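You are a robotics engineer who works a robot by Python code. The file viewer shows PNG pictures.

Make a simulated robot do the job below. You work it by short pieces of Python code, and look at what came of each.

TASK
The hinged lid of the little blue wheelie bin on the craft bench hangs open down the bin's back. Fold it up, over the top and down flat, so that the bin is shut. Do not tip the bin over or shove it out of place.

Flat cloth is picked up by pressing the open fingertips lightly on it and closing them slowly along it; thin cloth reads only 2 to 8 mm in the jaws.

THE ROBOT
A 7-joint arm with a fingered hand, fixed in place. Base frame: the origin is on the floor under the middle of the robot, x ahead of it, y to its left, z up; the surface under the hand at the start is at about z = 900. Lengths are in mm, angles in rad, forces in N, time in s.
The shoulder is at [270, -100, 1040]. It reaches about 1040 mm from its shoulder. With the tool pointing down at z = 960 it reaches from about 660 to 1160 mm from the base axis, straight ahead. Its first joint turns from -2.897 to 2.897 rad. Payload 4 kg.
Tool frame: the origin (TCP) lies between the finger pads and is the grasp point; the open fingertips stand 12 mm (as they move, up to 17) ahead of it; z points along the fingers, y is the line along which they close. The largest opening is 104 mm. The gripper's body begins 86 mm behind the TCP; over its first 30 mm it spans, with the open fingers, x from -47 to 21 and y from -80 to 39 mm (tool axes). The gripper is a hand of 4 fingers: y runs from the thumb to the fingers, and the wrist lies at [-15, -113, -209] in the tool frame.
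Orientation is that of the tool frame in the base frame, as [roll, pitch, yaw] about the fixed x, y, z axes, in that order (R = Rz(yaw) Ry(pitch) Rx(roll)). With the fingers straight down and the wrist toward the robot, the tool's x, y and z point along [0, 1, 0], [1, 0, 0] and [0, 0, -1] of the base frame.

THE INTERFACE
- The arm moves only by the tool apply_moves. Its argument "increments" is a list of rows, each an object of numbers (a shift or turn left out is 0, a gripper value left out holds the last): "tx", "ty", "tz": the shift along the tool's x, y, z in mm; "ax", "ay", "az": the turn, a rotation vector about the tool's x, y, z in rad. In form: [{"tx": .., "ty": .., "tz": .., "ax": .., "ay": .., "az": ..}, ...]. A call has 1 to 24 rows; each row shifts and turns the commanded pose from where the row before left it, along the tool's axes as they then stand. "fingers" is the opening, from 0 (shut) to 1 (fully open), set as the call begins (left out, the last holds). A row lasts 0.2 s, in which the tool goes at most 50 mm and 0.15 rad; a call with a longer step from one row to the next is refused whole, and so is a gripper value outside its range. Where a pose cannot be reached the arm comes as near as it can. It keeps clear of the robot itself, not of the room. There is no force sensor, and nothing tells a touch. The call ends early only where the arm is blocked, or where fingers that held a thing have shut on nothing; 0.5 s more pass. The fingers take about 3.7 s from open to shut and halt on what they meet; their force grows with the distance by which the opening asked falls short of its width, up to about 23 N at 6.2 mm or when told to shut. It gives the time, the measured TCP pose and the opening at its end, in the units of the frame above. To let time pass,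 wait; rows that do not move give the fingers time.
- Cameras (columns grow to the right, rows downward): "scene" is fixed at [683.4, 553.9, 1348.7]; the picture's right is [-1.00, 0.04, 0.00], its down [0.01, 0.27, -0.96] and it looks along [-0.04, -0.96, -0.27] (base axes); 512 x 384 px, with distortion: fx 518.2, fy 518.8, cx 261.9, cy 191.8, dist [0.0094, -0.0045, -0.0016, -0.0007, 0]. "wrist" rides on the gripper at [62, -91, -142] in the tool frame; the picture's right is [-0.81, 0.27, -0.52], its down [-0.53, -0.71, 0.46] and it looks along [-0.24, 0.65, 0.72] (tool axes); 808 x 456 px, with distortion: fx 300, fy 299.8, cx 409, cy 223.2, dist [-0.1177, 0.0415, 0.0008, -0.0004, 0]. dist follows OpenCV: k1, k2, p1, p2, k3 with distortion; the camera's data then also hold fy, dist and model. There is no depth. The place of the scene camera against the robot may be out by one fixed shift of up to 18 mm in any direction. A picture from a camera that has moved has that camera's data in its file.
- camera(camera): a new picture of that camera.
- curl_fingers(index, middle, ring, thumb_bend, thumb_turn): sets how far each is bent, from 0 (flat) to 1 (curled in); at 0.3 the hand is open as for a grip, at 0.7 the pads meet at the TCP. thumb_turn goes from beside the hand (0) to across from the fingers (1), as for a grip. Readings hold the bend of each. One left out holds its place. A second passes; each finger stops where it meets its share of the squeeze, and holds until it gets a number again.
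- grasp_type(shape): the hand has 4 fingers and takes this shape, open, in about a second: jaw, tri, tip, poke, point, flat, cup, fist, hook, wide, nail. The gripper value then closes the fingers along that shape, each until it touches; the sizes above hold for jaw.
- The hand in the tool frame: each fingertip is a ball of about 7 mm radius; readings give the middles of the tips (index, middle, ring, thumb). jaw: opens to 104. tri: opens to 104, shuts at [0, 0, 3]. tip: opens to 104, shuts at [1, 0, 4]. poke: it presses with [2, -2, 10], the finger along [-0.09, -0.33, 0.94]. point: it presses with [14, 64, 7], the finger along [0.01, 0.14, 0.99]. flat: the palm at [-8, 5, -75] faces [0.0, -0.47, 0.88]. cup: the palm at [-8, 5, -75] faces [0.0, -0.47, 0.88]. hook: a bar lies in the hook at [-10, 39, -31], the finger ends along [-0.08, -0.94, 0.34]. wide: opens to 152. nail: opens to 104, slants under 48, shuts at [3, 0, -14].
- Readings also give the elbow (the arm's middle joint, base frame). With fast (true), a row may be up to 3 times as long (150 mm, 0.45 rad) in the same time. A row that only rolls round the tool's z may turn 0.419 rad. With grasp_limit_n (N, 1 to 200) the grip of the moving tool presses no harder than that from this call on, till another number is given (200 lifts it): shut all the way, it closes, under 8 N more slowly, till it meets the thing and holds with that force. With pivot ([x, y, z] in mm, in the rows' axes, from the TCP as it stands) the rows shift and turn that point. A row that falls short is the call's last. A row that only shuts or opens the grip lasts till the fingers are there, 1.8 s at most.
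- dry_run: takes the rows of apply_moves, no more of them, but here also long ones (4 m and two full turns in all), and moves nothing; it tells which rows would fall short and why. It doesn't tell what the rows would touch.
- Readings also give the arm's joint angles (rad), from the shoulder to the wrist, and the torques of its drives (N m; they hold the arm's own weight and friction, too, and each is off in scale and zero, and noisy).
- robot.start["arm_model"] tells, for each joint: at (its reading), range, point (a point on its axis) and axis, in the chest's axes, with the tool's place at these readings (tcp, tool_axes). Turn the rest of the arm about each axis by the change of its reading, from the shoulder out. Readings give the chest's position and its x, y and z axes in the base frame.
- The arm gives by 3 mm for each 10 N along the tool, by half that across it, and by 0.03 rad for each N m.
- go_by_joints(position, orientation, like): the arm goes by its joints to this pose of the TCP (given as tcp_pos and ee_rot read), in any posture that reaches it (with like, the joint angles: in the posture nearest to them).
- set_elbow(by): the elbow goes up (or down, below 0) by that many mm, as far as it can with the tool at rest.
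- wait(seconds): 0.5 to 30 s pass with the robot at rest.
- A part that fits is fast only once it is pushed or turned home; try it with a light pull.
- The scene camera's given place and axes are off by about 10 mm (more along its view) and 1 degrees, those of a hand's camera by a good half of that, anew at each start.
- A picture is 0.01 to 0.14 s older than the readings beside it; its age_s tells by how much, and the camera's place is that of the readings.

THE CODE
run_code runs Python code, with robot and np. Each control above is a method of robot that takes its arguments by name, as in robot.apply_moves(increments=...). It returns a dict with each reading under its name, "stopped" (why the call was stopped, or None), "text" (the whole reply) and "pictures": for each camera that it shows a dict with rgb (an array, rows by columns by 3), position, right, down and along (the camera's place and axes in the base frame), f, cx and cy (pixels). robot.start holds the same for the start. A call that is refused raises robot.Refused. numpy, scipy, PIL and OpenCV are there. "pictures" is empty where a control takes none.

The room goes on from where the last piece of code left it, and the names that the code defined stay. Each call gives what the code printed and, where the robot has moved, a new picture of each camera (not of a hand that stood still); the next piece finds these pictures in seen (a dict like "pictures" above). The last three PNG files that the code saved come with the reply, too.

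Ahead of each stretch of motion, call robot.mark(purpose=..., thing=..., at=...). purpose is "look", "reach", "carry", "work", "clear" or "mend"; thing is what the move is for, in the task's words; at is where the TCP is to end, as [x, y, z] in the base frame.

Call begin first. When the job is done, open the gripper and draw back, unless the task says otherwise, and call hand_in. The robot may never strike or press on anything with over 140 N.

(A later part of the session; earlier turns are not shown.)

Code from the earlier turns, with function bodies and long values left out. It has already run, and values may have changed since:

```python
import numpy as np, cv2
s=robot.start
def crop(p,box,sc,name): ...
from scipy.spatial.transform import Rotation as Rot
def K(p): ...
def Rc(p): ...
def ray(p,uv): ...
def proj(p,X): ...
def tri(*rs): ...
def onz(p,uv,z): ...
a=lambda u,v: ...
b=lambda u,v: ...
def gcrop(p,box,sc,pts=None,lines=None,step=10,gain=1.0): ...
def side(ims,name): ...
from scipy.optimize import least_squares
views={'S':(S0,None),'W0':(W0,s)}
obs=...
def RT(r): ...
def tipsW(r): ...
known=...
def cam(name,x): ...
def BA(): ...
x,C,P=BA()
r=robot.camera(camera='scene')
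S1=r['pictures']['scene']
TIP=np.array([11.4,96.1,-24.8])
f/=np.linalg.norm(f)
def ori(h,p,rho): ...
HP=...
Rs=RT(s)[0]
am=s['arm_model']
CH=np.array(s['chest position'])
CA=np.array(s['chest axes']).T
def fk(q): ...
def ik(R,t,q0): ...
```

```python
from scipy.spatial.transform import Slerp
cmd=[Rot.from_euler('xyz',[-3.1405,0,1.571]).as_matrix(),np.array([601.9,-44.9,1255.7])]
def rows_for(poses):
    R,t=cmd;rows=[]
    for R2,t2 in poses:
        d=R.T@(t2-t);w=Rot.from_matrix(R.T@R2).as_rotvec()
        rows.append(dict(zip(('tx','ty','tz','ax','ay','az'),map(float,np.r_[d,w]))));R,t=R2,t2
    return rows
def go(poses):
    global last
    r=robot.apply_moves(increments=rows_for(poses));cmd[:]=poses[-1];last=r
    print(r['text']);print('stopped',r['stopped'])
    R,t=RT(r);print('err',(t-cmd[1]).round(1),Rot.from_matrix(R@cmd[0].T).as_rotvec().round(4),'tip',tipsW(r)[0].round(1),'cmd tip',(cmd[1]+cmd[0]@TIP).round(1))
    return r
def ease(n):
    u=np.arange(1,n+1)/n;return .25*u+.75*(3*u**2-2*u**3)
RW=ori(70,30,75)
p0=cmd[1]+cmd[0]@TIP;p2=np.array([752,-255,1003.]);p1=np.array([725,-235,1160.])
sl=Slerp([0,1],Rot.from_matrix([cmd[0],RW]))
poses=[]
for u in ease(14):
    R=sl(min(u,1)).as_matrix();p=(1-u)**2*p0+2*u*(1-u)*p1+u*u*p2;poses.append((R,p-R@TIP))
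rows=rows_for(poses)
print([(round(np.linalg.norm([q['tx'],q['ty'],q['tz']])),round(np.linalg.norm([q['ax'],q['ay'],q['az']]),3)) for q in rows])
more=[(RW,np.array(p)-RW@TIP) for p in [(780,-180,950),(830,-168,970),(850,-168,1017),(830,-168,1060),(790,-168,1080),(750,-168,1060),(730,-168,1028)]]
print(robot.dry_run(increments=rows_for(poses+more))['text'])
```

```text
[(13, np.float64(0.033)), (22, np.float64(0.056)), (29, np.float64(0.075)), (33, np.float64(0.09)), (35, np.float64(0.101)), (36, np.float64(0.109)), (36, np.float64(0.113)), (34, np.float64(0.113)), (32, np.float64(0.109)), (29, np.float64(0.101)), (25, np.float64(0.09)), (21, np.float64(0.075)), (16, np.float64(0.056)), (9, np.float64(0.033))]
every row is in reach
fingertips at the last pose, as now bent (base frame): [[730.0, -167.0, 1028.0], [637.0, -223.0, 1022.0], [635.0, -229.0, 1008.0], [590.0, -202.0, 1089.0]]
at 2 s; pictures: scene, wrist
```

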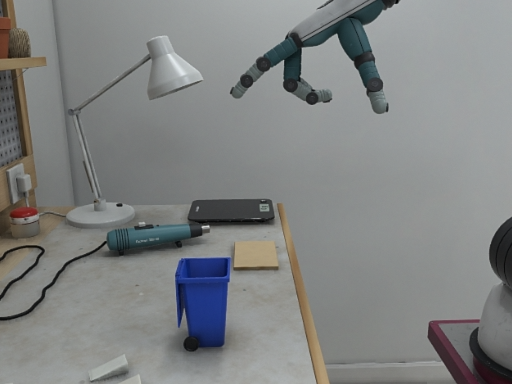

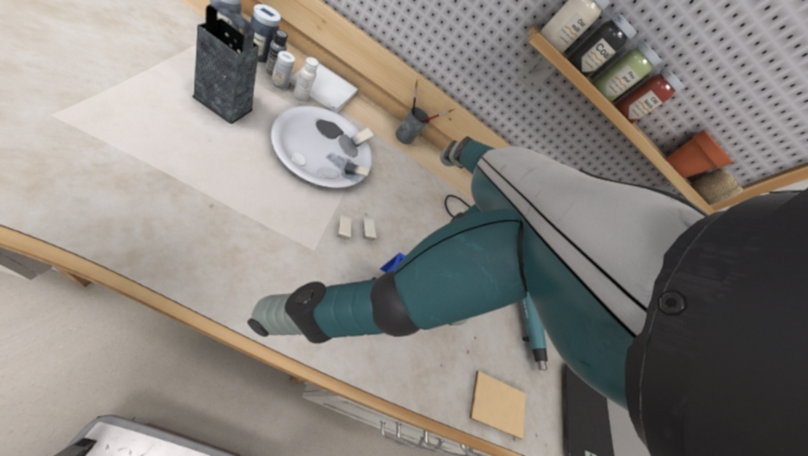

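```python
robot.mark(purpose='reach',thing='hinged lid of the blue wheelie bin',at=poses[-1][1].round().tolist())
r2=go(poses)
```

```text
clock: 5.3
tcp_pos: [657.0, -283.3, 994.8]
ee_rot: [-2.856, -1.073, 1.789]
opening: 146.4
shape: fingers
bend: [0.0, 1.0, 1.0, 0.34, 0.07]
fingertips: [[11.1, 95.9, -25.5], [-9.4, -6.6, -57.7], [-25.0, -9.8, -63.1], [105.7, -25.7, -70.8]]
joint angles: [0.37, 0.712, -0.597, 1.82, 1.009, 1.806, -1.407]
joint torques: [-0.9, -24.46, -3.87, -5.31, 0.5, 0.9, -0.12]
elbow: [545.4, -228.3, 1340.1]
joints allow a turn about the tool's z of: [2.793, -1.745]
chest position: [271.5, -2.0, 1038.6]
chest axes: [[1.0, 0.0, -0.0018], [0.0, 1.0, 0.0016], [0.0018, -0.0016, 1.0]]
stopped None
err [0.1 1.  0.5] [0.0009 0.0026 0.003 ] tip [ 752.2 -254.5 1003.3] cmd tip [ 752. -255. 1003.]
at 5 s; pictures: scene, wrist
```

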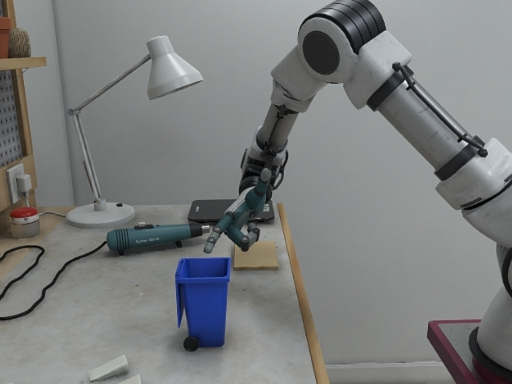

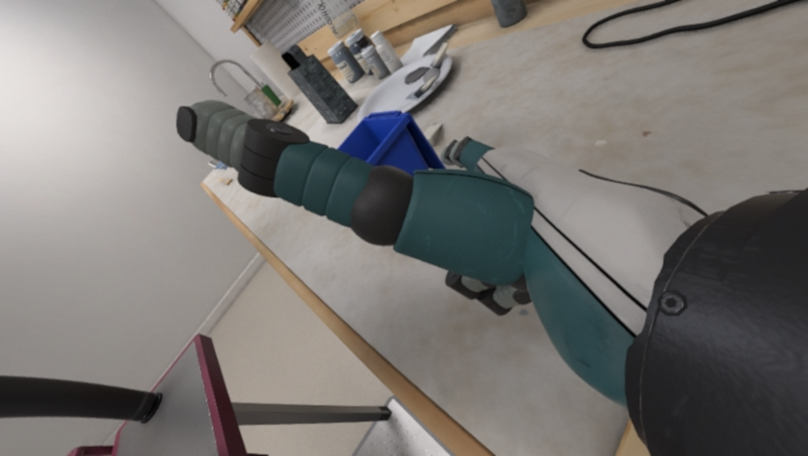

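```python
S2=seen['scene'];W2=seen['wrist']
views['W2']=(W2,r2)
cw=cam('W2',x)
rim=np.array([[714.6,-113.5,1017.4],[714.8,-186.3,1017.4],[791.3,-186.6,1017.4],[788.5,-113.5,1017.4],[790,-186,941]])
gcrop(W2,(330,100,490,190),9,pts=proj(cw,np.r_[rim,tipsW(r2)[:1],[P['s1'],P['s2'],P['s3'],P['t4']]]),gain=1.5).save('a.png')
gcrop(S2,(160,160,300,300),7,pts=proj(C['S'],tipsW(r2)),gain=1.3).save('b.png')
side([gcrop(W2,(560,0,700,170),5),gcrop(S2,(0,235,160,330),5)],'c.png')
print(proj(C['S'],tipsW(r2)),proj(cw,tipsW(r2)))
```

```text
[[209.38344484 249.18529339]
 [252.88576566 226.53957778]
 [252.19219971 229.74436549]
 [265.86785457 172.19884107]] [[450.53281899 157.54050972]
 [487.9183232  270.47279104]
 [521.01210508 288.86150039]
 [217.6175702  115.05655264]]
at 5 s; pictures: a.png, b.png, c.png
```

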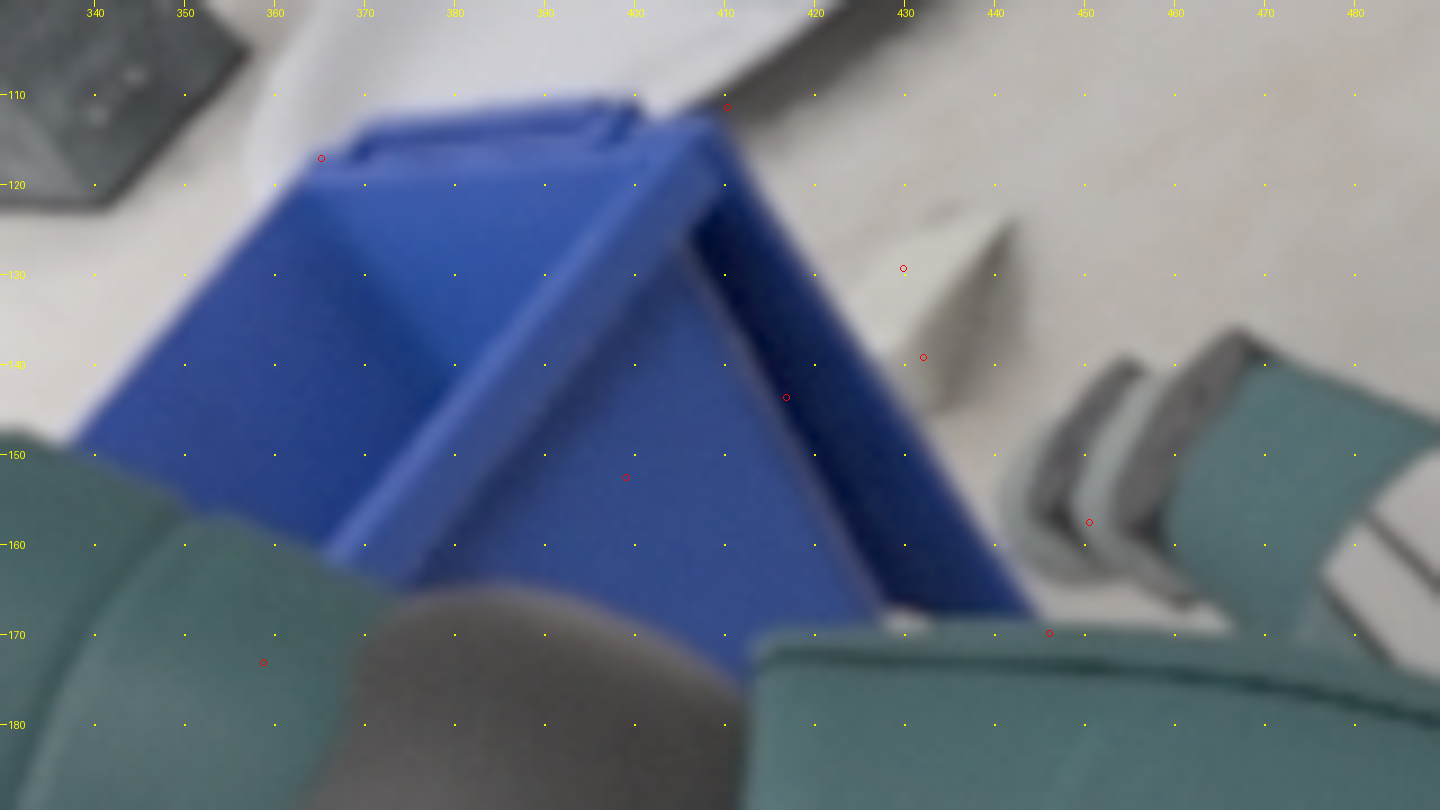

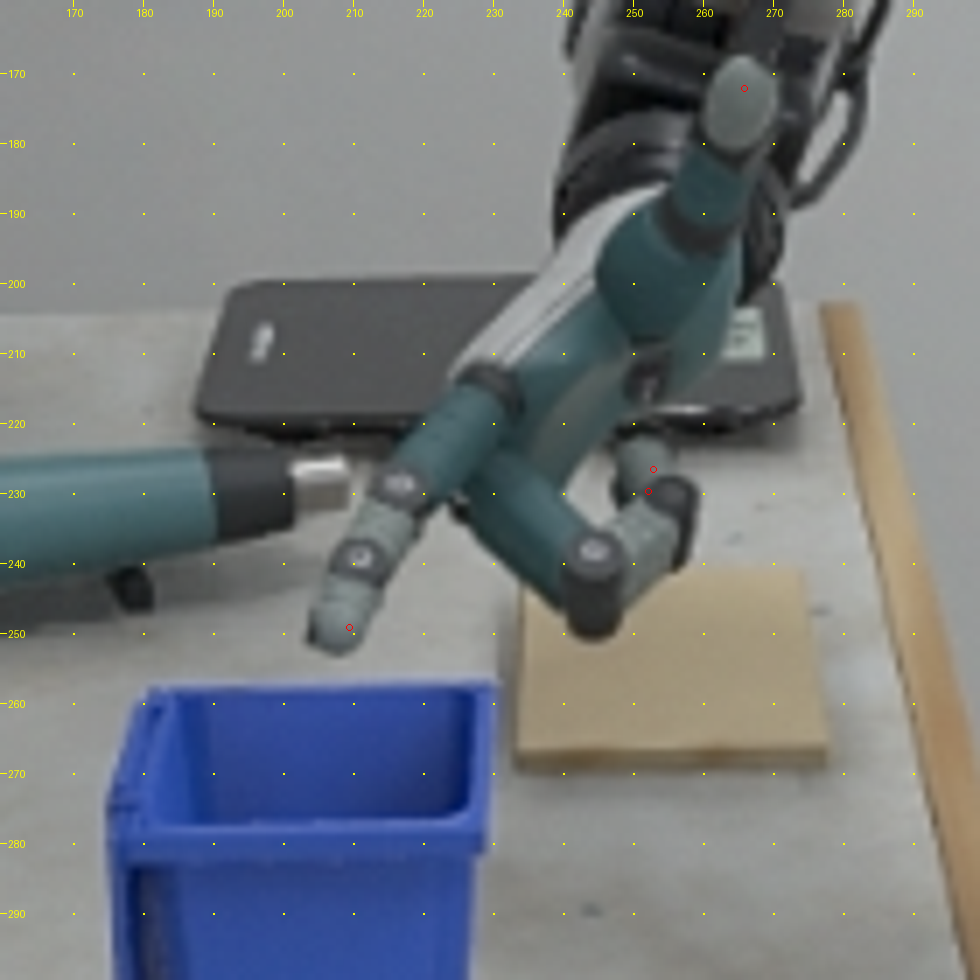

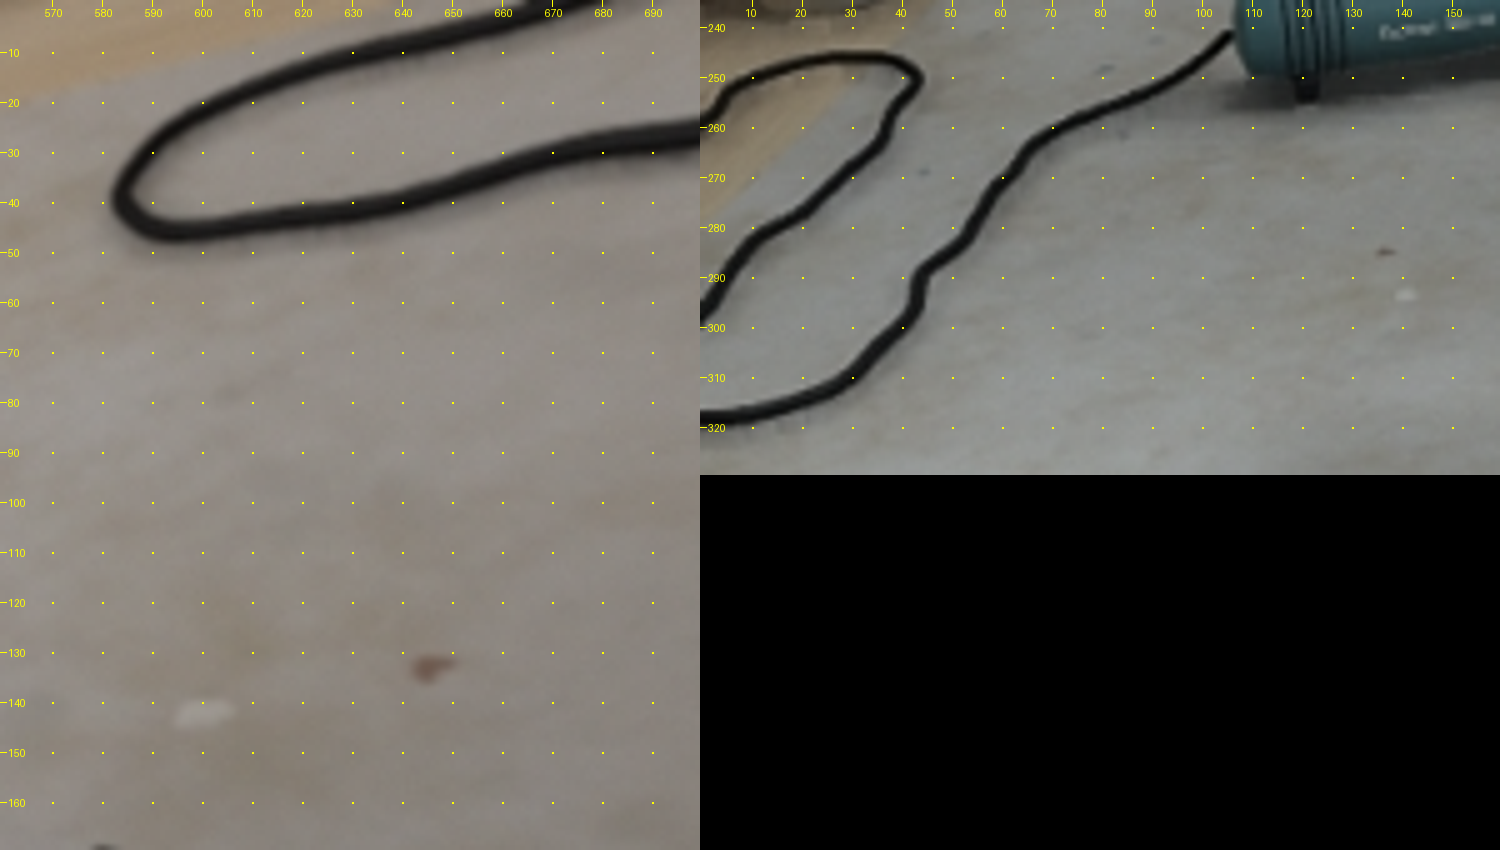

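```python
obs['t5']={'S':(136.5,284.8),'W2':(645.5,132.8)};obs['t6']={'S':(140.5,293.3),'W2':(600,142.2)};obs['t7']={'S':(243.8,289.4),'W2':(523,312)}
obs['hingeR']={'S':(180.7,257.7),'W2':(408.5,112)};obs['hingeL']['W2']=(364,116.3)
obs['kR']={'S':(178.8,259.3),'W2':(400,110.3),'W0':(430,268.5)};obs['kL']={'S':(174.8,273),'W2':(370,112.8),'W0':(406.5,254.5)}
known+=[('S',tipsW(r2)[0],(208,248.7),.7),('S',tipsW(r2)[3],(265,172.5),.8),('W2',tipsW(r2)[0],(449.5,155.8),1.)]
x,C,P=BA()
def rr(x0,x1,y0,y1,z,r):
    o=[]
    for cx,cy,a0 in[(x1-r,y1-r,0),(x0+r,y1-r,90),(x0+r,y0+r,180),(x1-r,y0+r,270)]:
        for a_ in np.radians(np.linspace(a0,a0+90,6)):o.append([cx+r*np.cos(a_),cy+r*np.sin(a_),z])
    return np.array(o+o[:1])
zt=(P['hingeR'][2]+P['hingeL'][2])/2
for uv in [(228.8,277.3),(230.3,257),(180.5,257.7),(176,278.2)]: print(onz(C['S'],uv,zt))
for uv in [(200,346.5),(220,346.2),(223.5,342)]: print(onz(C['S'],uv,x[12]))
for uv in [(364.3,305),(367,309.5),(383,318.3),(387,318.7)]: print(onz(C['W0'],uv,x[12]))
def onax(p,uv,i,v):
    o,d=ray(p,uv);return (o+d*(v-o[i])/d[i]).round(1)
for uv in [(445.5,168.7),(428,166.8),(420,129),(412,116.5)]: print('lid',onax(C['W2'],uv,0,790))
print('body ray',[onax(C['W2'],(427.5,168),0,v) for v in (770,775,780)])
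```

```text
cam [  4.238   2.073 -18.634   0.002  -0.004   0.01    0.313   3.465  -3.394   0.002   0.004   0.006 899.386] 8.110203217134314
cA [ 715.2 -395.3  908.1] [1.6 3.5 2.5] {'S': [0.2, 0.1], 'W0': [0.2, -0.2]}
cB [ 716.5 -539.6  906. ] [2.  4.8 3. ] {'S': [-0.1, -0.1], 'W0': [-0.1, 0.1]}
cC [ 626.9 -536.6  907.8] [2.  5.  3.1] {'S': [-0.2, -0.1], 'W0': [-0.1, 0.2]}
cD [ 626.4 -396.1  908. ] [1.5 3.3 2.5] {'S': [0.0, 0.0], 'W0': [0.0, -0.0]}
t1 [ 621.8 -519.2  899.4] [1.9 2.9 1.4] {'S': [-0.0, 0.0], 'W0': [0.0, 0.0]}
t2 [ 646.2 -584.8  899.4] [2.1 3.4 1.4] {'S': [0.1, 0.2], 'W0': [0.1, -0.1]}
t3 [ 635.8 -615.8  899.4] [2.2 3.5 1.4] {'S': [0.2, 0.0], 'W0': [0.1, -0.1]}
noz [ 774.3 -563.2  929.7] [2.4 5.6 3.3] {'S': [-0.3, -0.3], 'W0': [-0.3, 0.3]}
s1 [862.9 -92.5 912.5] [1.6 2.  1.8] {'S': [0.0, 0.0], 'W0': [0.0, -0.0]}
s2 [852.7 -68.5 913. ] [1.6 1.9 1.8] {'S': [0.1, 0.1], 'W0': [0.1, -0.1]}
t4 [899.3 -50.4 899.2] [1.8 1.7 1.3] {'S': [-0.0, -0.2], 'W0': [-0.2, -0.0]}
s3 [832.9 -44.6 912.9] [1.6 1.8 1.7] {'S': [0.0, 0.0], 'W0': [0.0, -0.0]}
lidL [ 788.4 -114.1  939.8] [1.3 1.8 1.7] {'S': [-0.2, -0.1], 'W0': [-0.2, 0.2]}
wheelL [ 771.8 -117.6  910.5] [1.3 1.8 1.8] {'S': [0.1, 0.0], 'W0': [0.1, -0.1]}
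rimFL [ 714.9 -115.7 1016.5] [1.4 1.9 1.7] {'S': [-0.7, -0.3], 'W0': [-0.5, 0.6]}
hingeL [ 787.8 -113.4 1017.3] [1.  1.3 0.8] {'S': [-0.1, 0.1], 'W0': [0.4, -0.2], 'W2': [-0.1, 0.3]}
t5 [ 896.  -339.5  899.5] [1.4 1.4 1.3] {'S': [-0.2, -0.1], 'W2': [-0.0, 0.1]}
t6 [ 881.4 -304.4  899.3] [1.3 1.4 1.2] {'S': [0.0, -0.1], 'W2': [-0.0, -0.0]}
t7 [ 694.6 -311.5  899.5] [0.8 1.1 1.2] {'S': [0.0, 0.1], 'W2': [0.0, 0.0]}
hingeR [ 789.6 -186.4 1016.9] [1.  1.4 0.8] {'S': [0.1, 0.1], 'W2': [0.0, -0.1]}
kR [ 791.  -174.2 1018.7] [0.9 1.3 0.9] {'S': [0.0, 0.6], 'W2': [-0.1, -0.2], 'W0': [0.3, 0.2]}
kL [ 790.3 -125.3 1019.5] [1.  1.3 0.8] {'S': [0.3, 0.0], 'W2': [0.1, -0.0], 'W0': [0.0, -0.3]}
S [0.2 0.3]
S [ 0.  -0.3]
W0 [-0.3 -1.1]
W0 [-0.5 -1.5]
W0 [ 0.8 -0.4]
S [0.5 0.2]
S [-0.  -0.5]
W2 [0.4 0.6]
[ 713.8 -113.3 1017.1]
[ 713.7 -186.  1017.1]
[ 790.  -186.4 1017.1]
[ 787.6 -113.3 1017.1]
[ 759.4 -126.9  899.4]
[ 729.7 -126.5  899.4]
[ 724.9 -137.7  899.4]
[ 731.4 -126.2  899.4]
[ 726.3 -134.   899.4]
[ 725.7 -168.7  899.4]
[ 728.7 -176.4  899.4]
lid [ 790.  -185.9  940.9]
lid [ 790.  -158.8  940.5]
lid [ 790.  -186.2  996.1]
lid [ 790.  -186.5 1011.2]
body ray [array([ 770. , -189.7,  963.8]), array([ 775. , -181.4,  957.4]), array([ 780. , -173.1,  951. ])]
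at 5 s; pictures: none, as the robot has not moved
```

```python
def PS(pts): return [(RW,np.array(p,float)-RW@TIP) for p in pts]
app=[(753,-252.5,1000),(756,-245,991),(760,-233,978),(764.5,-219,965),(769,-206.5,955.5),(773,-197.5,950.5),(776.5,-191.5,948.5),(779.5,-187.3,948)]
robot.mark(purpose='reach',thing='hinged lid of the blue wheelie bin',at=PS(app)[-1][1].round().tolist())
r3=go(PS(app))
W3=robot.camera(camera='wrist')['pictures']['wrist'];S3=robot.camera(camera='scene')['pictures']['scene']
views['W3']=(W3,r3);c3=cam('W3',x)
gcrop(W3,(380,60,510,190),7,pts=proj(c3,[[789.6,-186.4,1017],[789.7,-186,940.7],tipsW(r3)[0]]),gain=1.6).save('a.png')
gcrop(S3,(155,220,275,360),7,gain=1.4).save('b.png')
```

```text
clock: 7.3
tcp_pos: [685.0, -216.8, 939.0]
ee_rot: [-2.857, -1.073, 1.79]
opening: 147.0
shape: fingers
bend: [0.0, 1.0, 1.0, 0.33, 0.01]
fingertips: [[11.1, 95.9, -25.5], [-9.4, -6.6, -57.7], [-25.0, -9.8, -63.1], [108.4, -23.0, -78.9]]
joint angles: [0.333, 0.74, -0.457, 1.915, 1.089, 1.621, -1.424]
joint torques: [-0.33, -24.74, -2.83, -5.1, 0.44, 0.91, -0.05]
elbow: [560.2, -219.3, 1328.3]
joints allow a turn about the tool's z of: [2.793, -1.92]
chest position: [271.6, -1.8, 1038.6]
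chest axes: [[1.0, 0.0, -0.0018], [0.0, 1.0, 0.0014], [0.0018, -0.0014, 1.0]]
stopped None
err [ 0.6 -0.2 -0.3] [0.001  0.0021 0.0031] tip [ 780.2 -188.   947.6] cmd tip [ 779.5 -187.3  948. ]
at 7 s; pictures: scene, wrist, a.png, b.png
```

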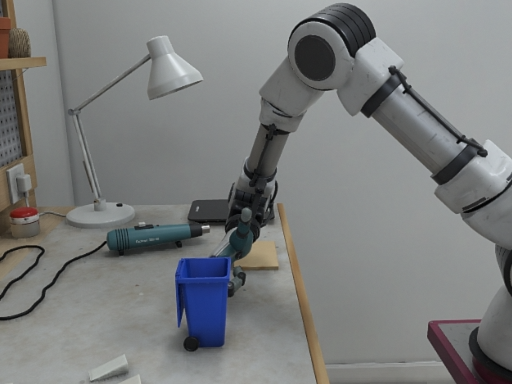

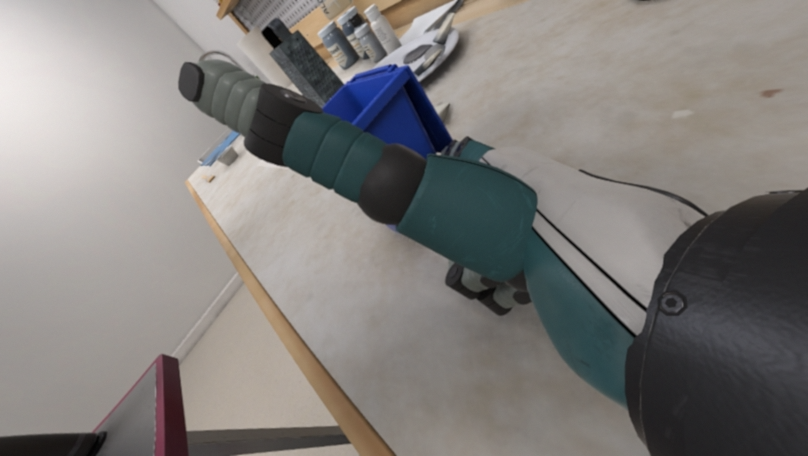

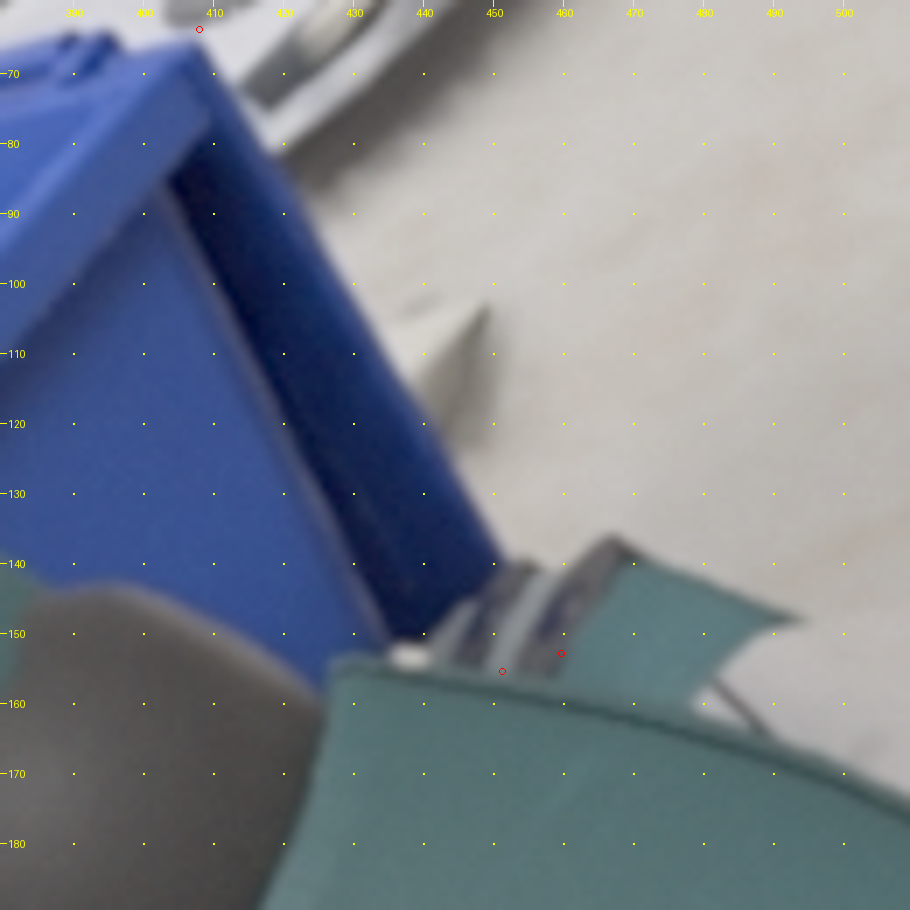

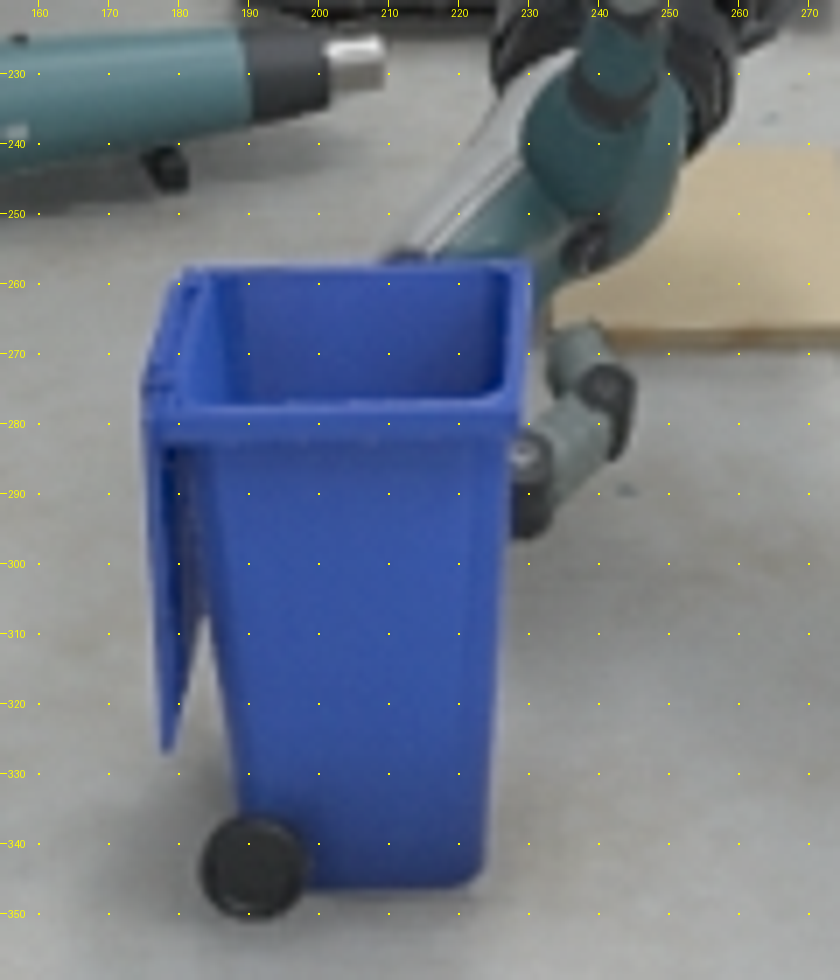

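```python
H=np.array([790,1017.5])
def arc(th,y=-167.0):
    rad=np.interp(th,[0,30,60,90,120,150,180,210,270],[69.5,67,64,61,56,51,48,47,52]);t=np.radians(th)
    return (H[0]+rad*np.sin(t),y,H[1]-rad*np.cos(t))
pts=[(781.3,-184,948),(783.8,-180.3,948),(787,-176.5,948),(791.5,-172.7,948.2),(797,-169.5,949),arc(12,-167.5),arc(20),arc(29),arc(38),arc(45)]
robot.mark(purpose='work',thing='hinged lid of the blue wheelie bin',at=PS([arc(200)])[-1][1].round().tolist())
r4=go(PS(pts))
def look():
    global Wn,Sn
    Wn=robot.camera(camera='wrist')['pictures']['wrist'];Sn=robot.camera(camera='scene')['pictures']['scene']
    side([gcrop(Sn,(115,180,275,360),5,gain=1.4),gcrop(Wn,(340,60,520,240),5,gain=1.5)],'a.png')
look()
```

```text
clock: 9.7
tcp_pos: [742.3, -194.7, 963.1]
ee_rot: [-2.854, -1.071, 1.785]
opening: 147.0
shape: fingers
bend: [0.0, 1.0, 1.0, 0.33, 0.01]
fingertips: [[11.1, 95.9, -25.5], [-9.4, -6.6, -57.7], [-25.0, -9.8, -63.1], [108.4, -23.0, -78.9]]
joint angles: [0.272, 0.74, -0.429, 1.799, 1.152, 1.627, -1.279]
joint torques: [-0.22, -25.72, -2.6, -5.43, 0.63, 1.01, -0.12]
elbow: [565.6, -200.0, 1329.1]
joints allow a turn about the tool's z of: [2.618, -1.92]
chest position: [271.6, -1.8, 1038.6]
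chest axes: [[1.0, 0.0, -0.0018], [0.0, 1.0, 0.0014], [0.0018, -0.0014, 1.0]]
stopped None
err [1.1 1.6 0.6] [-0.0013  0.0031  0.0007] tip [ 837.6 -166.1  971.5] cmd tip [ 836.3 -167.   971.2]
at 10 s; pictures: scene, wrist, a.png
```

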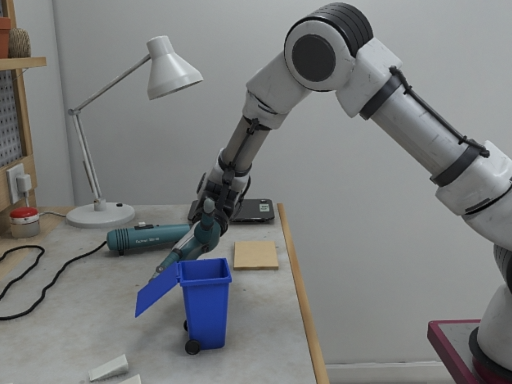

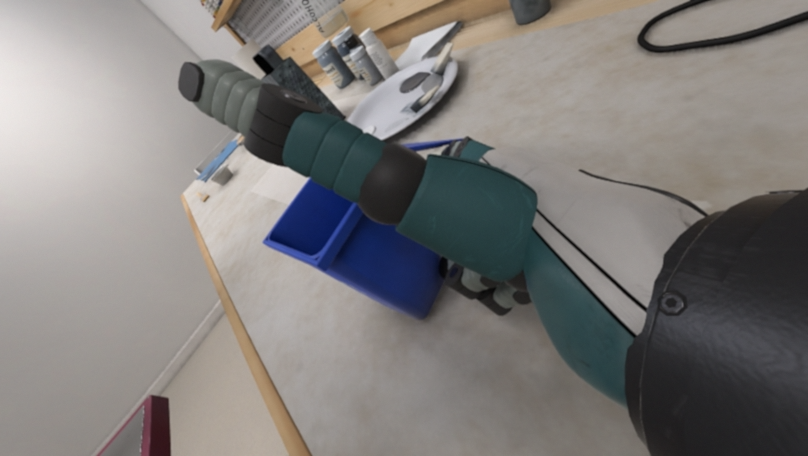

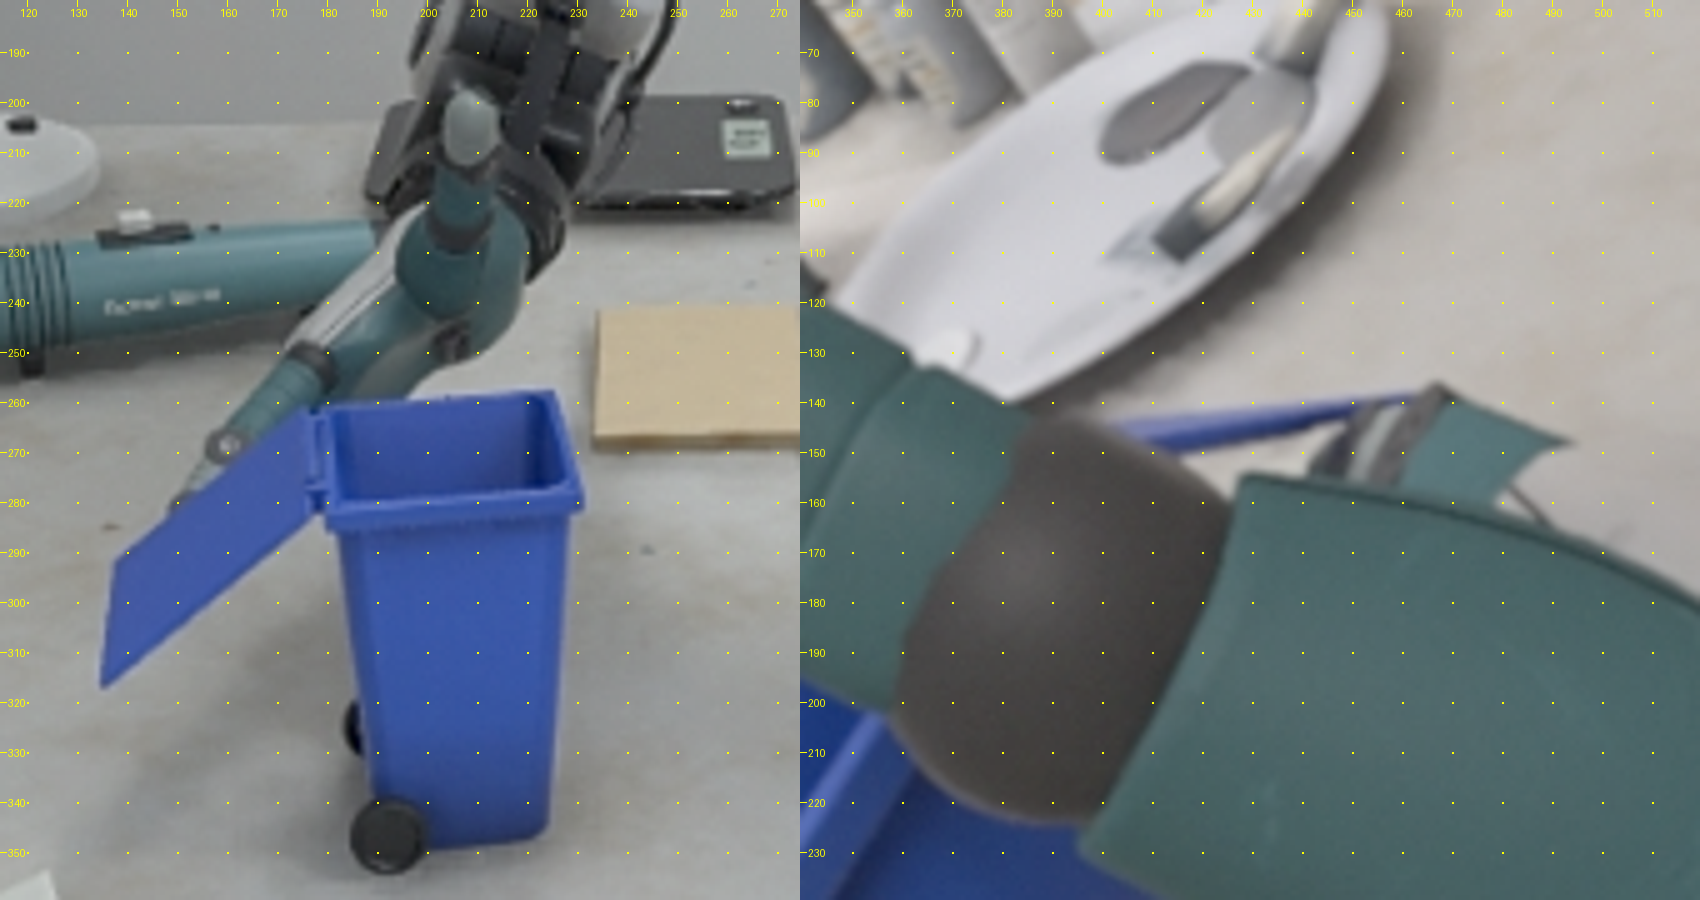

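```python
S4,W4=Sn,Wn
views['W4']=(W4,r4);c4=cam('W4',x)
gcrop(S4,(125,245,245,360),9,gain=1.5).save('a.png')
gcrop(W4,(250,120,490,330),5,gain=1.7).save('b.png')
for uv in [(231.3,278),(225.2,257.4),(176.5,261),(179.5,282)]: print(onz(C['S'],uv,zt))
print(onz(C['S'],(192.2,346.5),910.5))
for uv in [(263,241),(319,265.5)]: print(onz(c4,uv,zt))
```

```text
[ 710.3 -110.9 1017.1]
[ 721.5 -184.8 1017.1]
[ 794.6 -173.9 1017.1]
[ 781.3 -100.9 1017.1]
[ 768.9 -109.7  910.5]
[ 711.9 -116.5 1017.1]
[ 721.6 -189.5 1017.1]
at 10 s; pictures: a.png, b.png
```

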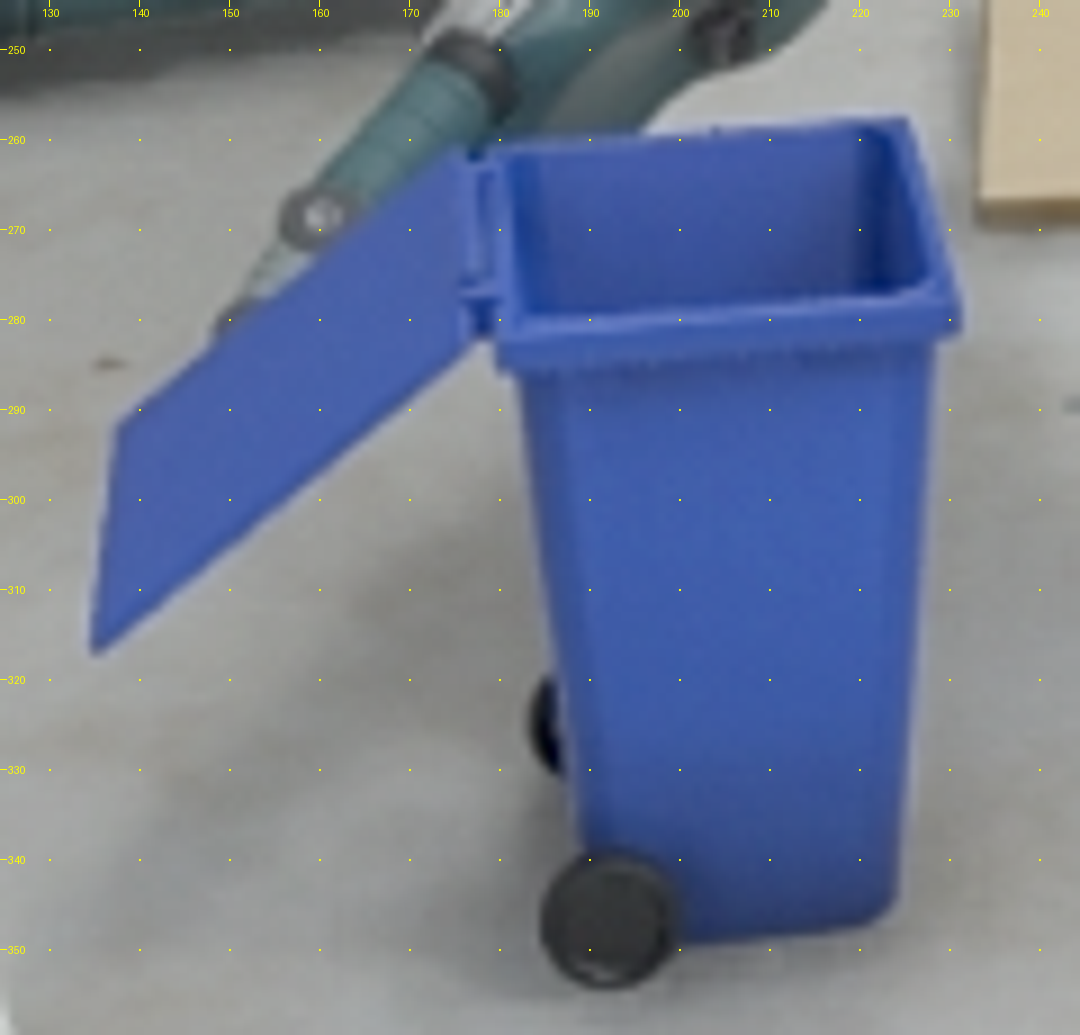

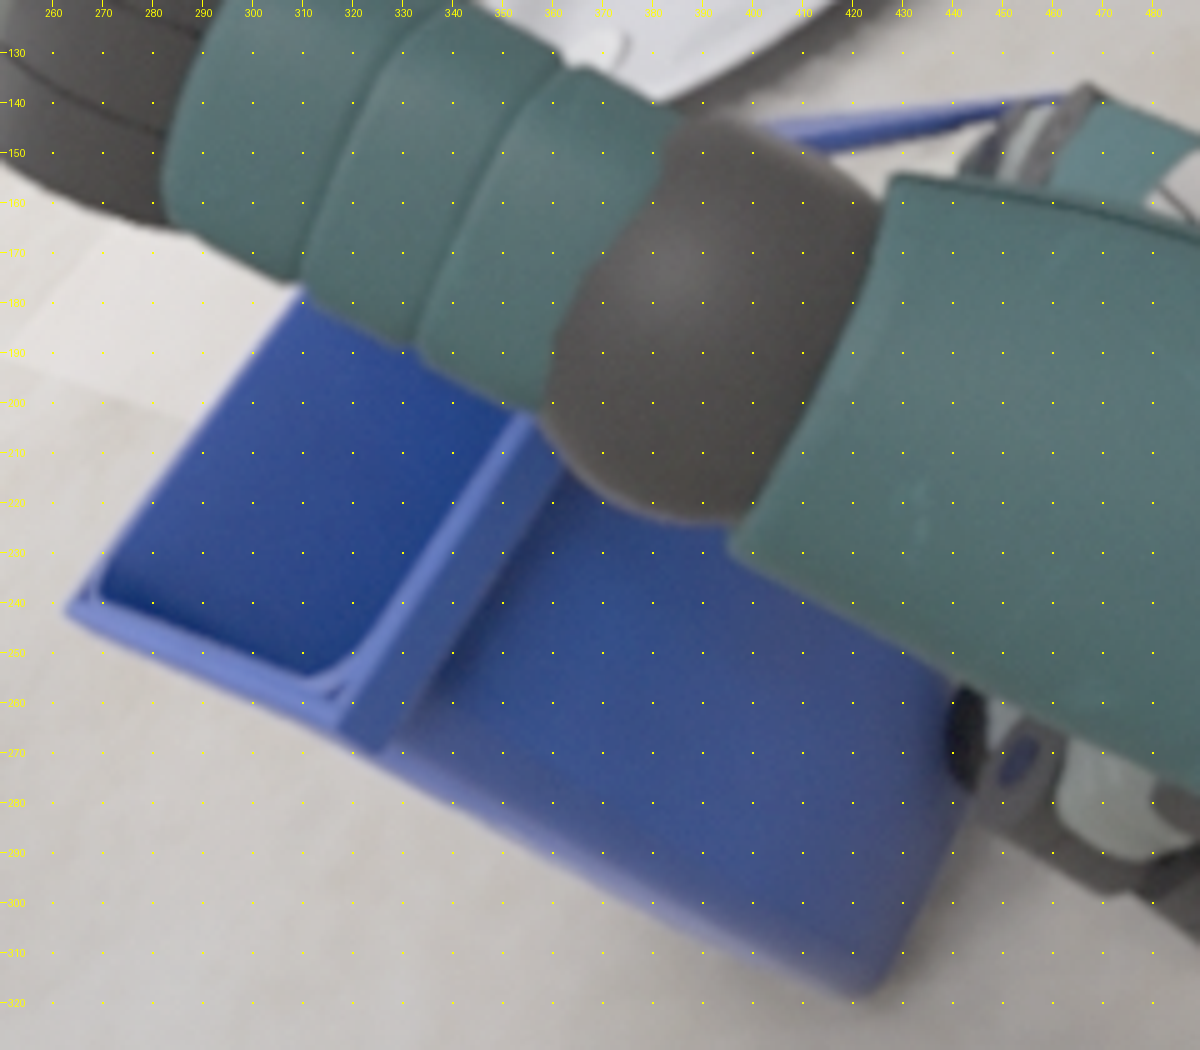

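```python
def binpts(b):
    hx,hy,yaw,th,hz,L,w=b
    ex=np.array([np.cos(yaw),np.sin(yaw),0]);ey=np.array([-np.sin(yaw),np.cos(yaw),0]);ez=np.array([0,0,1.])
    Hc=np.array([hx,hy,hz]);e=ex*np.sin(th)-ez*np.cos(th);n=ex*np.cos(th)+ez*np.sin(th)
    T=np.array([hx,hy,zt])
    return dict(FL=T-76.3*ex+36.5*ey,FR=T-76.3*ex-36.5*ey,BL=T-1.5*ex+36.5*ey,BR=T-1.5*ex-36.5*ey,LL=Hc+L*e+w*ey,LR=Hc+L*e-w*ey,wh=np.array([hx,hy,910.5])-17.8*ex+32.6*ey,
      l0=Hc+2*e+w*ey,r0=Hc+2*e-w*ey),(Hc,e,ey,n)
def fitbin(ob,b0,fix=True):
    def res(b):
        Pp,_=binpts(b);return np.concatenate([(proj(c,Pp[k])[0]-uv)/sg for c,k,uv,sg in ob]+[[(b[4]-1017.8)/1,(b[5]-77.5)/1,(b[6]-36.3)/.5]])
    o=least_squares(res,b0);print('bin',o.x[:2].round(1),'yaw',np.degrees(o.x[2]).round(1),'lid',np.degrees(o.x[3]).round(1),o.x[4:].round(1),'res',o.fun.round(1));return o.x
cs=C['S']
b4=fitbin([(cs,'FL',(231.3,277.3),.5),(cs,'FR',(225.2,257.4),.5),(cs,'BL',(179.5,281.5),1),(cs,'wh',(192.2,346.5),.4),(cs,'LL',(134.6,317.4),.5),(cs,'LR',(137.3,291.8),.5),(cs,'l0',(177,282),1),(cs,'r0',(175.3,261),1),(c4,'FL',(262.3,241),.7),(c4,'FR',(316.5,264.5),.7)],[790,-140,.15,.9,1017.5,77,36.3])
def rel(b,p):
    _,(Hc,e,ey,n)=binpts(b);d=p-Hc;return np.array([d@e,d@ey+b[6],d@n]).round(1)
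print('tip radial, overlap, normal',rel(b4,tipsW(r4)[0]))
R4,t4=RT(r4)
for k in (10,20,30): print(rel(b4,tipsW(r4)[0]-k*(R4@f)))
print(proj(cs,tipsW(r4)))
```

```text
bin [ 791.4 -139.8] yaw 8.3 lid 50.4 [1017.8   77.    36.8] res [-0.4 -0.9  0.4 -1.1 -2.2 -0.4 -0.3 -0.3 -0.2 -1.4 -0.1  1.9 -1.9 -0.2 -1.1 -0.2 -1.8  1.1 -0.3 -0.2  0.  -0.5  1.1]
tip radial, overlap, normal [61.7  4.1 -9. ]
[55.4 -3.5 -7.7]
[ 49.  -11.1  -6.5]
[ 42.7 -18.7  -5.2]
[[148.81288092 291.31537434]
 [201.58320791 262.76351031]
 [201.68834877 265.60331448]
 [208.23825684 201.83521394]]
at 10 s; pictures: none, as the robot has not moved
```

```python
def sched(th): return ori(np.interp(th,[50.4,100,140,180],[70,80,87,91]),np.interp(th,[50.4,75,100,120,180,270],[30,18,10,8,10,18]),75)
def plan(b,ths,dov=0):
    b=np.array(b);p=cmd[1]+cmd[0]@TIP;R=cmd[0]
    _,(Hc,e,ey,n)=binpts(b);L=np.c_[e,ey,n];loc=L.T@(p-Hc);out=[]
    for th in ths:
        b[3]=np.radians(th);_,(Hc,e,ey,n)=binpts(b);L2=np.c_[e,ey,n];R2=sched(th)
        w=Rot.from_matrix(R2@(L2@L.T@R).T).as_rotvec()
        loc=loc+L2.T@(-7*np.cross(w,n))+np.array([0,dov/len(ths),0])
        p=Hc+L2@loc;out.append((R2,p-R2@TIP));R,L=R2,L2
        print(th,p.round(1),rel(b,p),'slope',round(np.degrees(np.arcsin(-(R2@f)@n))),'wrist',(p+R2@(np.array(HP['wr'][0])-TIP)).round())
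    return out
ths=[54,60,67,74,81,88,95,102,108,112]
pl=plan(b4,ths+[125,140,155,170,185,200,220,245,268])
print(robot.dry_run(increments=rows_for(pl))['text'])
q=np.array(r4['joint angles'])
for R,t in pl[::2]:
    q,e_=ik(R,t,q);print(q.round(2),round(e_,1),fk(q)[2][3].round())
```

```text
54 [ 838.8 -166.5  974. ] [ 60.5   3.5 -10.1] slope 8 wrist [ 742. -417. 1055.]
60 [ 842.6 -165.8  979. ] [ 60.    3.7 -10.1] slope 10 wrist [ 750. -421. 1046.]
67 [ 846.3 -165.   985.3] [ 59.3   3.9 -10.1] slope 11 wrist [ 759. -426. 1036.]
74 [ 849.2 -164.3  991.9] [ 58.6   4.2 -10.1] slope 12 wrist [ 768. -430. 1026.]
81 [ 851.1 -163.8  998.7] [ 57.9   4.5 -10.1] slope 13 wrist [ 776. -432. 1022.]
88 [ 852.2 -163.3 1005.7] [ 57.1   4.7 -10.1] slope 13 wrist [ 784. -435. 1018.]
95 [ 852.5 -163.  1012.6] [ 56.4   5.  -10.1] slope 13 wrist [ 791. -436. 1014.]
102 [ 851.9 -162.9 1019.4] [ 55.6   5.2 -10.1] slope 13 wrist [ 797. -437. 1012.]
108 [ 850.7 -163.  1025.1] [ 54.9   5.3 -10.1] slope 14 wrist [ 801. -438. 1014.]
112 [ 849.7 -163.1 1028.8] [ 54.4   5.4 -10.1] slope 14 wrist [ 803. -439. 1016.]
125 [ 844.5 -163.6 1039.8] [ 52.8   5.6 -10.1] slope 15 wrist [ 809. -441. 1024.]
140 [ 836.1 -164.7 1050.3] [ 51.    5.7 -10.1] slope 14 wrist [ 813. -443. 1037.]
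155 [ 825.6 -166.1 1058. ] [ 49.1   5.9 -10.1] slope 13 wrist [ 810. -445. 1047.]
170 [ 813.9 -167.6 1062.6] [ 47.3   6.  -10.1] slope 10 wrist [ 805. -447. 1054.]
185 [ 802.  -169.3 1064. ] [ 45.4   6.1 -10.1] slope 6 wrist [ 798. -449. 1059.]
200 [ 790.6 -170.9 1062.2] [ 43.6   6.2 -10.1] slope 3 wrist [ 787. -451. 1064.]
220 [ 777.4 -172.7 1055.8] [ 41.1   6.3 -10.1] slope -3 wrist [ 774. -452. 1066.]
245 [ 766.  -174.2 1043.1] [ 38.    6.5 -10.1] slope -11 wrist [ 762. -453. 1064.]
268 [ 761.3 -174.6 1029.2] [ 35.2   6.7 -10.1] slope -18 wrist [ 758. -453. 1061.]
every row is in reach
fingertips at the last pose, as now bent (base frame): [[762.0, -174.0, 1029.0], [722.0, -276.0, 1019.0], [728.0, -285.0, 1006.0], [694.0, -277.0, 1136.0]]
[ 0.29  0.77 -0.41  1.77  1.16  1.66 -1.29] 0.0 [ 571. -207. 1320.]
[ 0.33  0.82 -0.37  1.7   1.18  1.75 -1.3 ] 0.0 [ 582. -223. 1301.]
[ 0.36  0.87 -0.32  1.63  1.19  1.85 -1.3 ] 0.0 [ 590. -235. 1285.]
[ 0.38  0.9  -0.29  1.58  1.19  1.92 -1.29] 0.0 [ 595. -243. 1273.]
[ 0.39  0.91 -0.27  1.54  1.18  1.98 -1.28] 0.0 [ 597. -247. 1269.]
[ 0.42  0.91 -0.22  1.51  1.14  2.01 -1.26] 0.0 [ 592. -254. 1271.]
[ 0.49  0.87 -0.12  1.49  1.03  2.01 -1.23] 0.0 [ 574. -268. 1284.]
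[ 0.52  0.83 -0.09  1.52  0.95  2.01 -1.25] 0.0 [ 562. -274. 1296.]
[ 0.53  0.79 -0.12  1.6   0.89  1.97 -1.3 ] 0.0 [ 550. -271. 1311.]
[ 0.53  0.78 -0.14  1.65  0.83  1.9  -1.35] 0.0 [ 547. -269. 1315.]
at 10 s; pictures: scene, wrist
```

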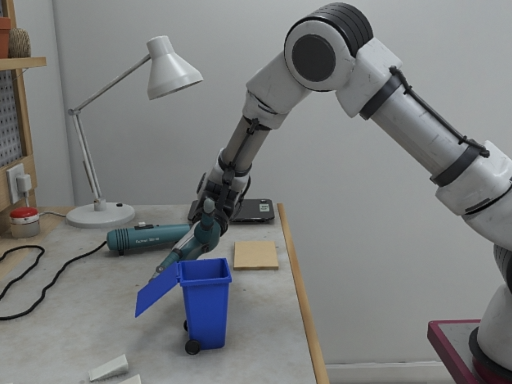

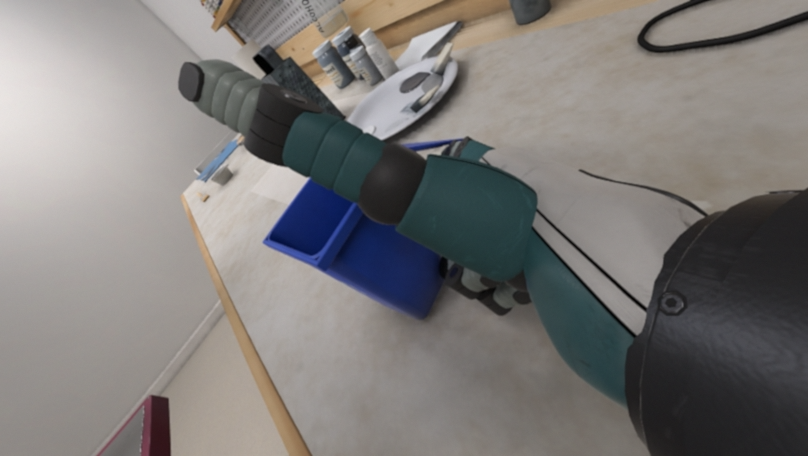

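```python
def sched(th): return ori(np.interp(th,[50.4,100,140,180],[70,76,81,85]),np.interp(th,[50.4,75,100,120,180,270],[30,20,13,11,12,18]),75)
pl=plan(b4,ths,dov=0.5)
robot.mark(purpose='work',thing='hinged lid of the blue wheelie bin',at=(np.array([790,-171,1062.])-sched(200)@TIP).round().tolist())
r5=go(pl);look()
```

```text
54 [ 838.8 -166.5  974. ] [ 60.5   3.5 -10.1] slope 8 wrist [ 741. -416. 1056.]
60 [ 842.6 -165.7  979. ] [ 59.9   3.7 -10.1] slope 10 wrist [ 747. -419. 1050.]
67 [ 846.2 -164.9  985.3] [ 59.2   4.  -10.1] slope 12 wrist [ 754. -423. 1043.]
74 [ 849.1 -164.2  991.9] [ 58.5   4.3 -10.1] slope 13 wrist [ 760. -426. 1036.]
81 [ 851.  -163.6  998.7] [ 57.8   4.6 -10.1] slope 14 wrist [ 765. -428. 1032.]
88 [ 852.1 -163.2 1005.7] [ 57.    4.9 -10.1] slope 16 wrist [ 770. -430. 1030.]
95 [ 852.4 -162.9 1012.6] [ 56.3   5.1 -10.1] slope 16 wrist [ 774. -431. 1027.]
102 [ 851.8 -162.7 1019.4] [ 55.5   5.4 -10.1] slope 17 wrist [ 777. -432. 1026.]
108 [ 850.6 -162.8 1025.1] [ 54.8   5.5 -10.1] slope 18 wrist [ 779. -433. 1029.]
112 [ 849.5 -162.8 1028.7] [ 54.3   5.6 -10.1] slope 19 wrist [ 781. -434. 1031.]
clock: 12.1
tcp_pos: [760.5, -197.3, 1003.2]
ee_rot: [2.787, -1.289, 2.511]
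opening: 147.0
shape: fingers
bend: [0.0, 1.0, 1.0, 0.33, 0.01]
fingertips: [[11.1, 95.9, -25.5], [-9.4, -6.6, -57.7], [-25.0, -9.8, -63.1], [108.4, -23.0, -78.9]]
joint angles: [0.511, 0.826, -0.099, 1.632, 1.122, 1.806, -1.236]
joint torques: [-0.81, -27.82, -0.15, -5.9, 0.71, 0.9, -0.1]
elbow: [562.8, -270.2, 1299.9]
joints allow a turn about the tool's z of: [2.443, -1.571]
chest position: [271.6, -1.9, 1038.6]
chest axes: [[1.0, 0.0, -0.0018], [0.0, 1.0, 0.0016], [0.0018, -0.0016, 1.0]]
stopped None
err [0.2 1.4 1.5] [-0.001   0.003  -0.0034] tip [ 850.2 -162.4 1029.8] cmd tip [ 849.5 -162.8 1028.7]
at 12 s; pictures: scene, wrist, a.png
```

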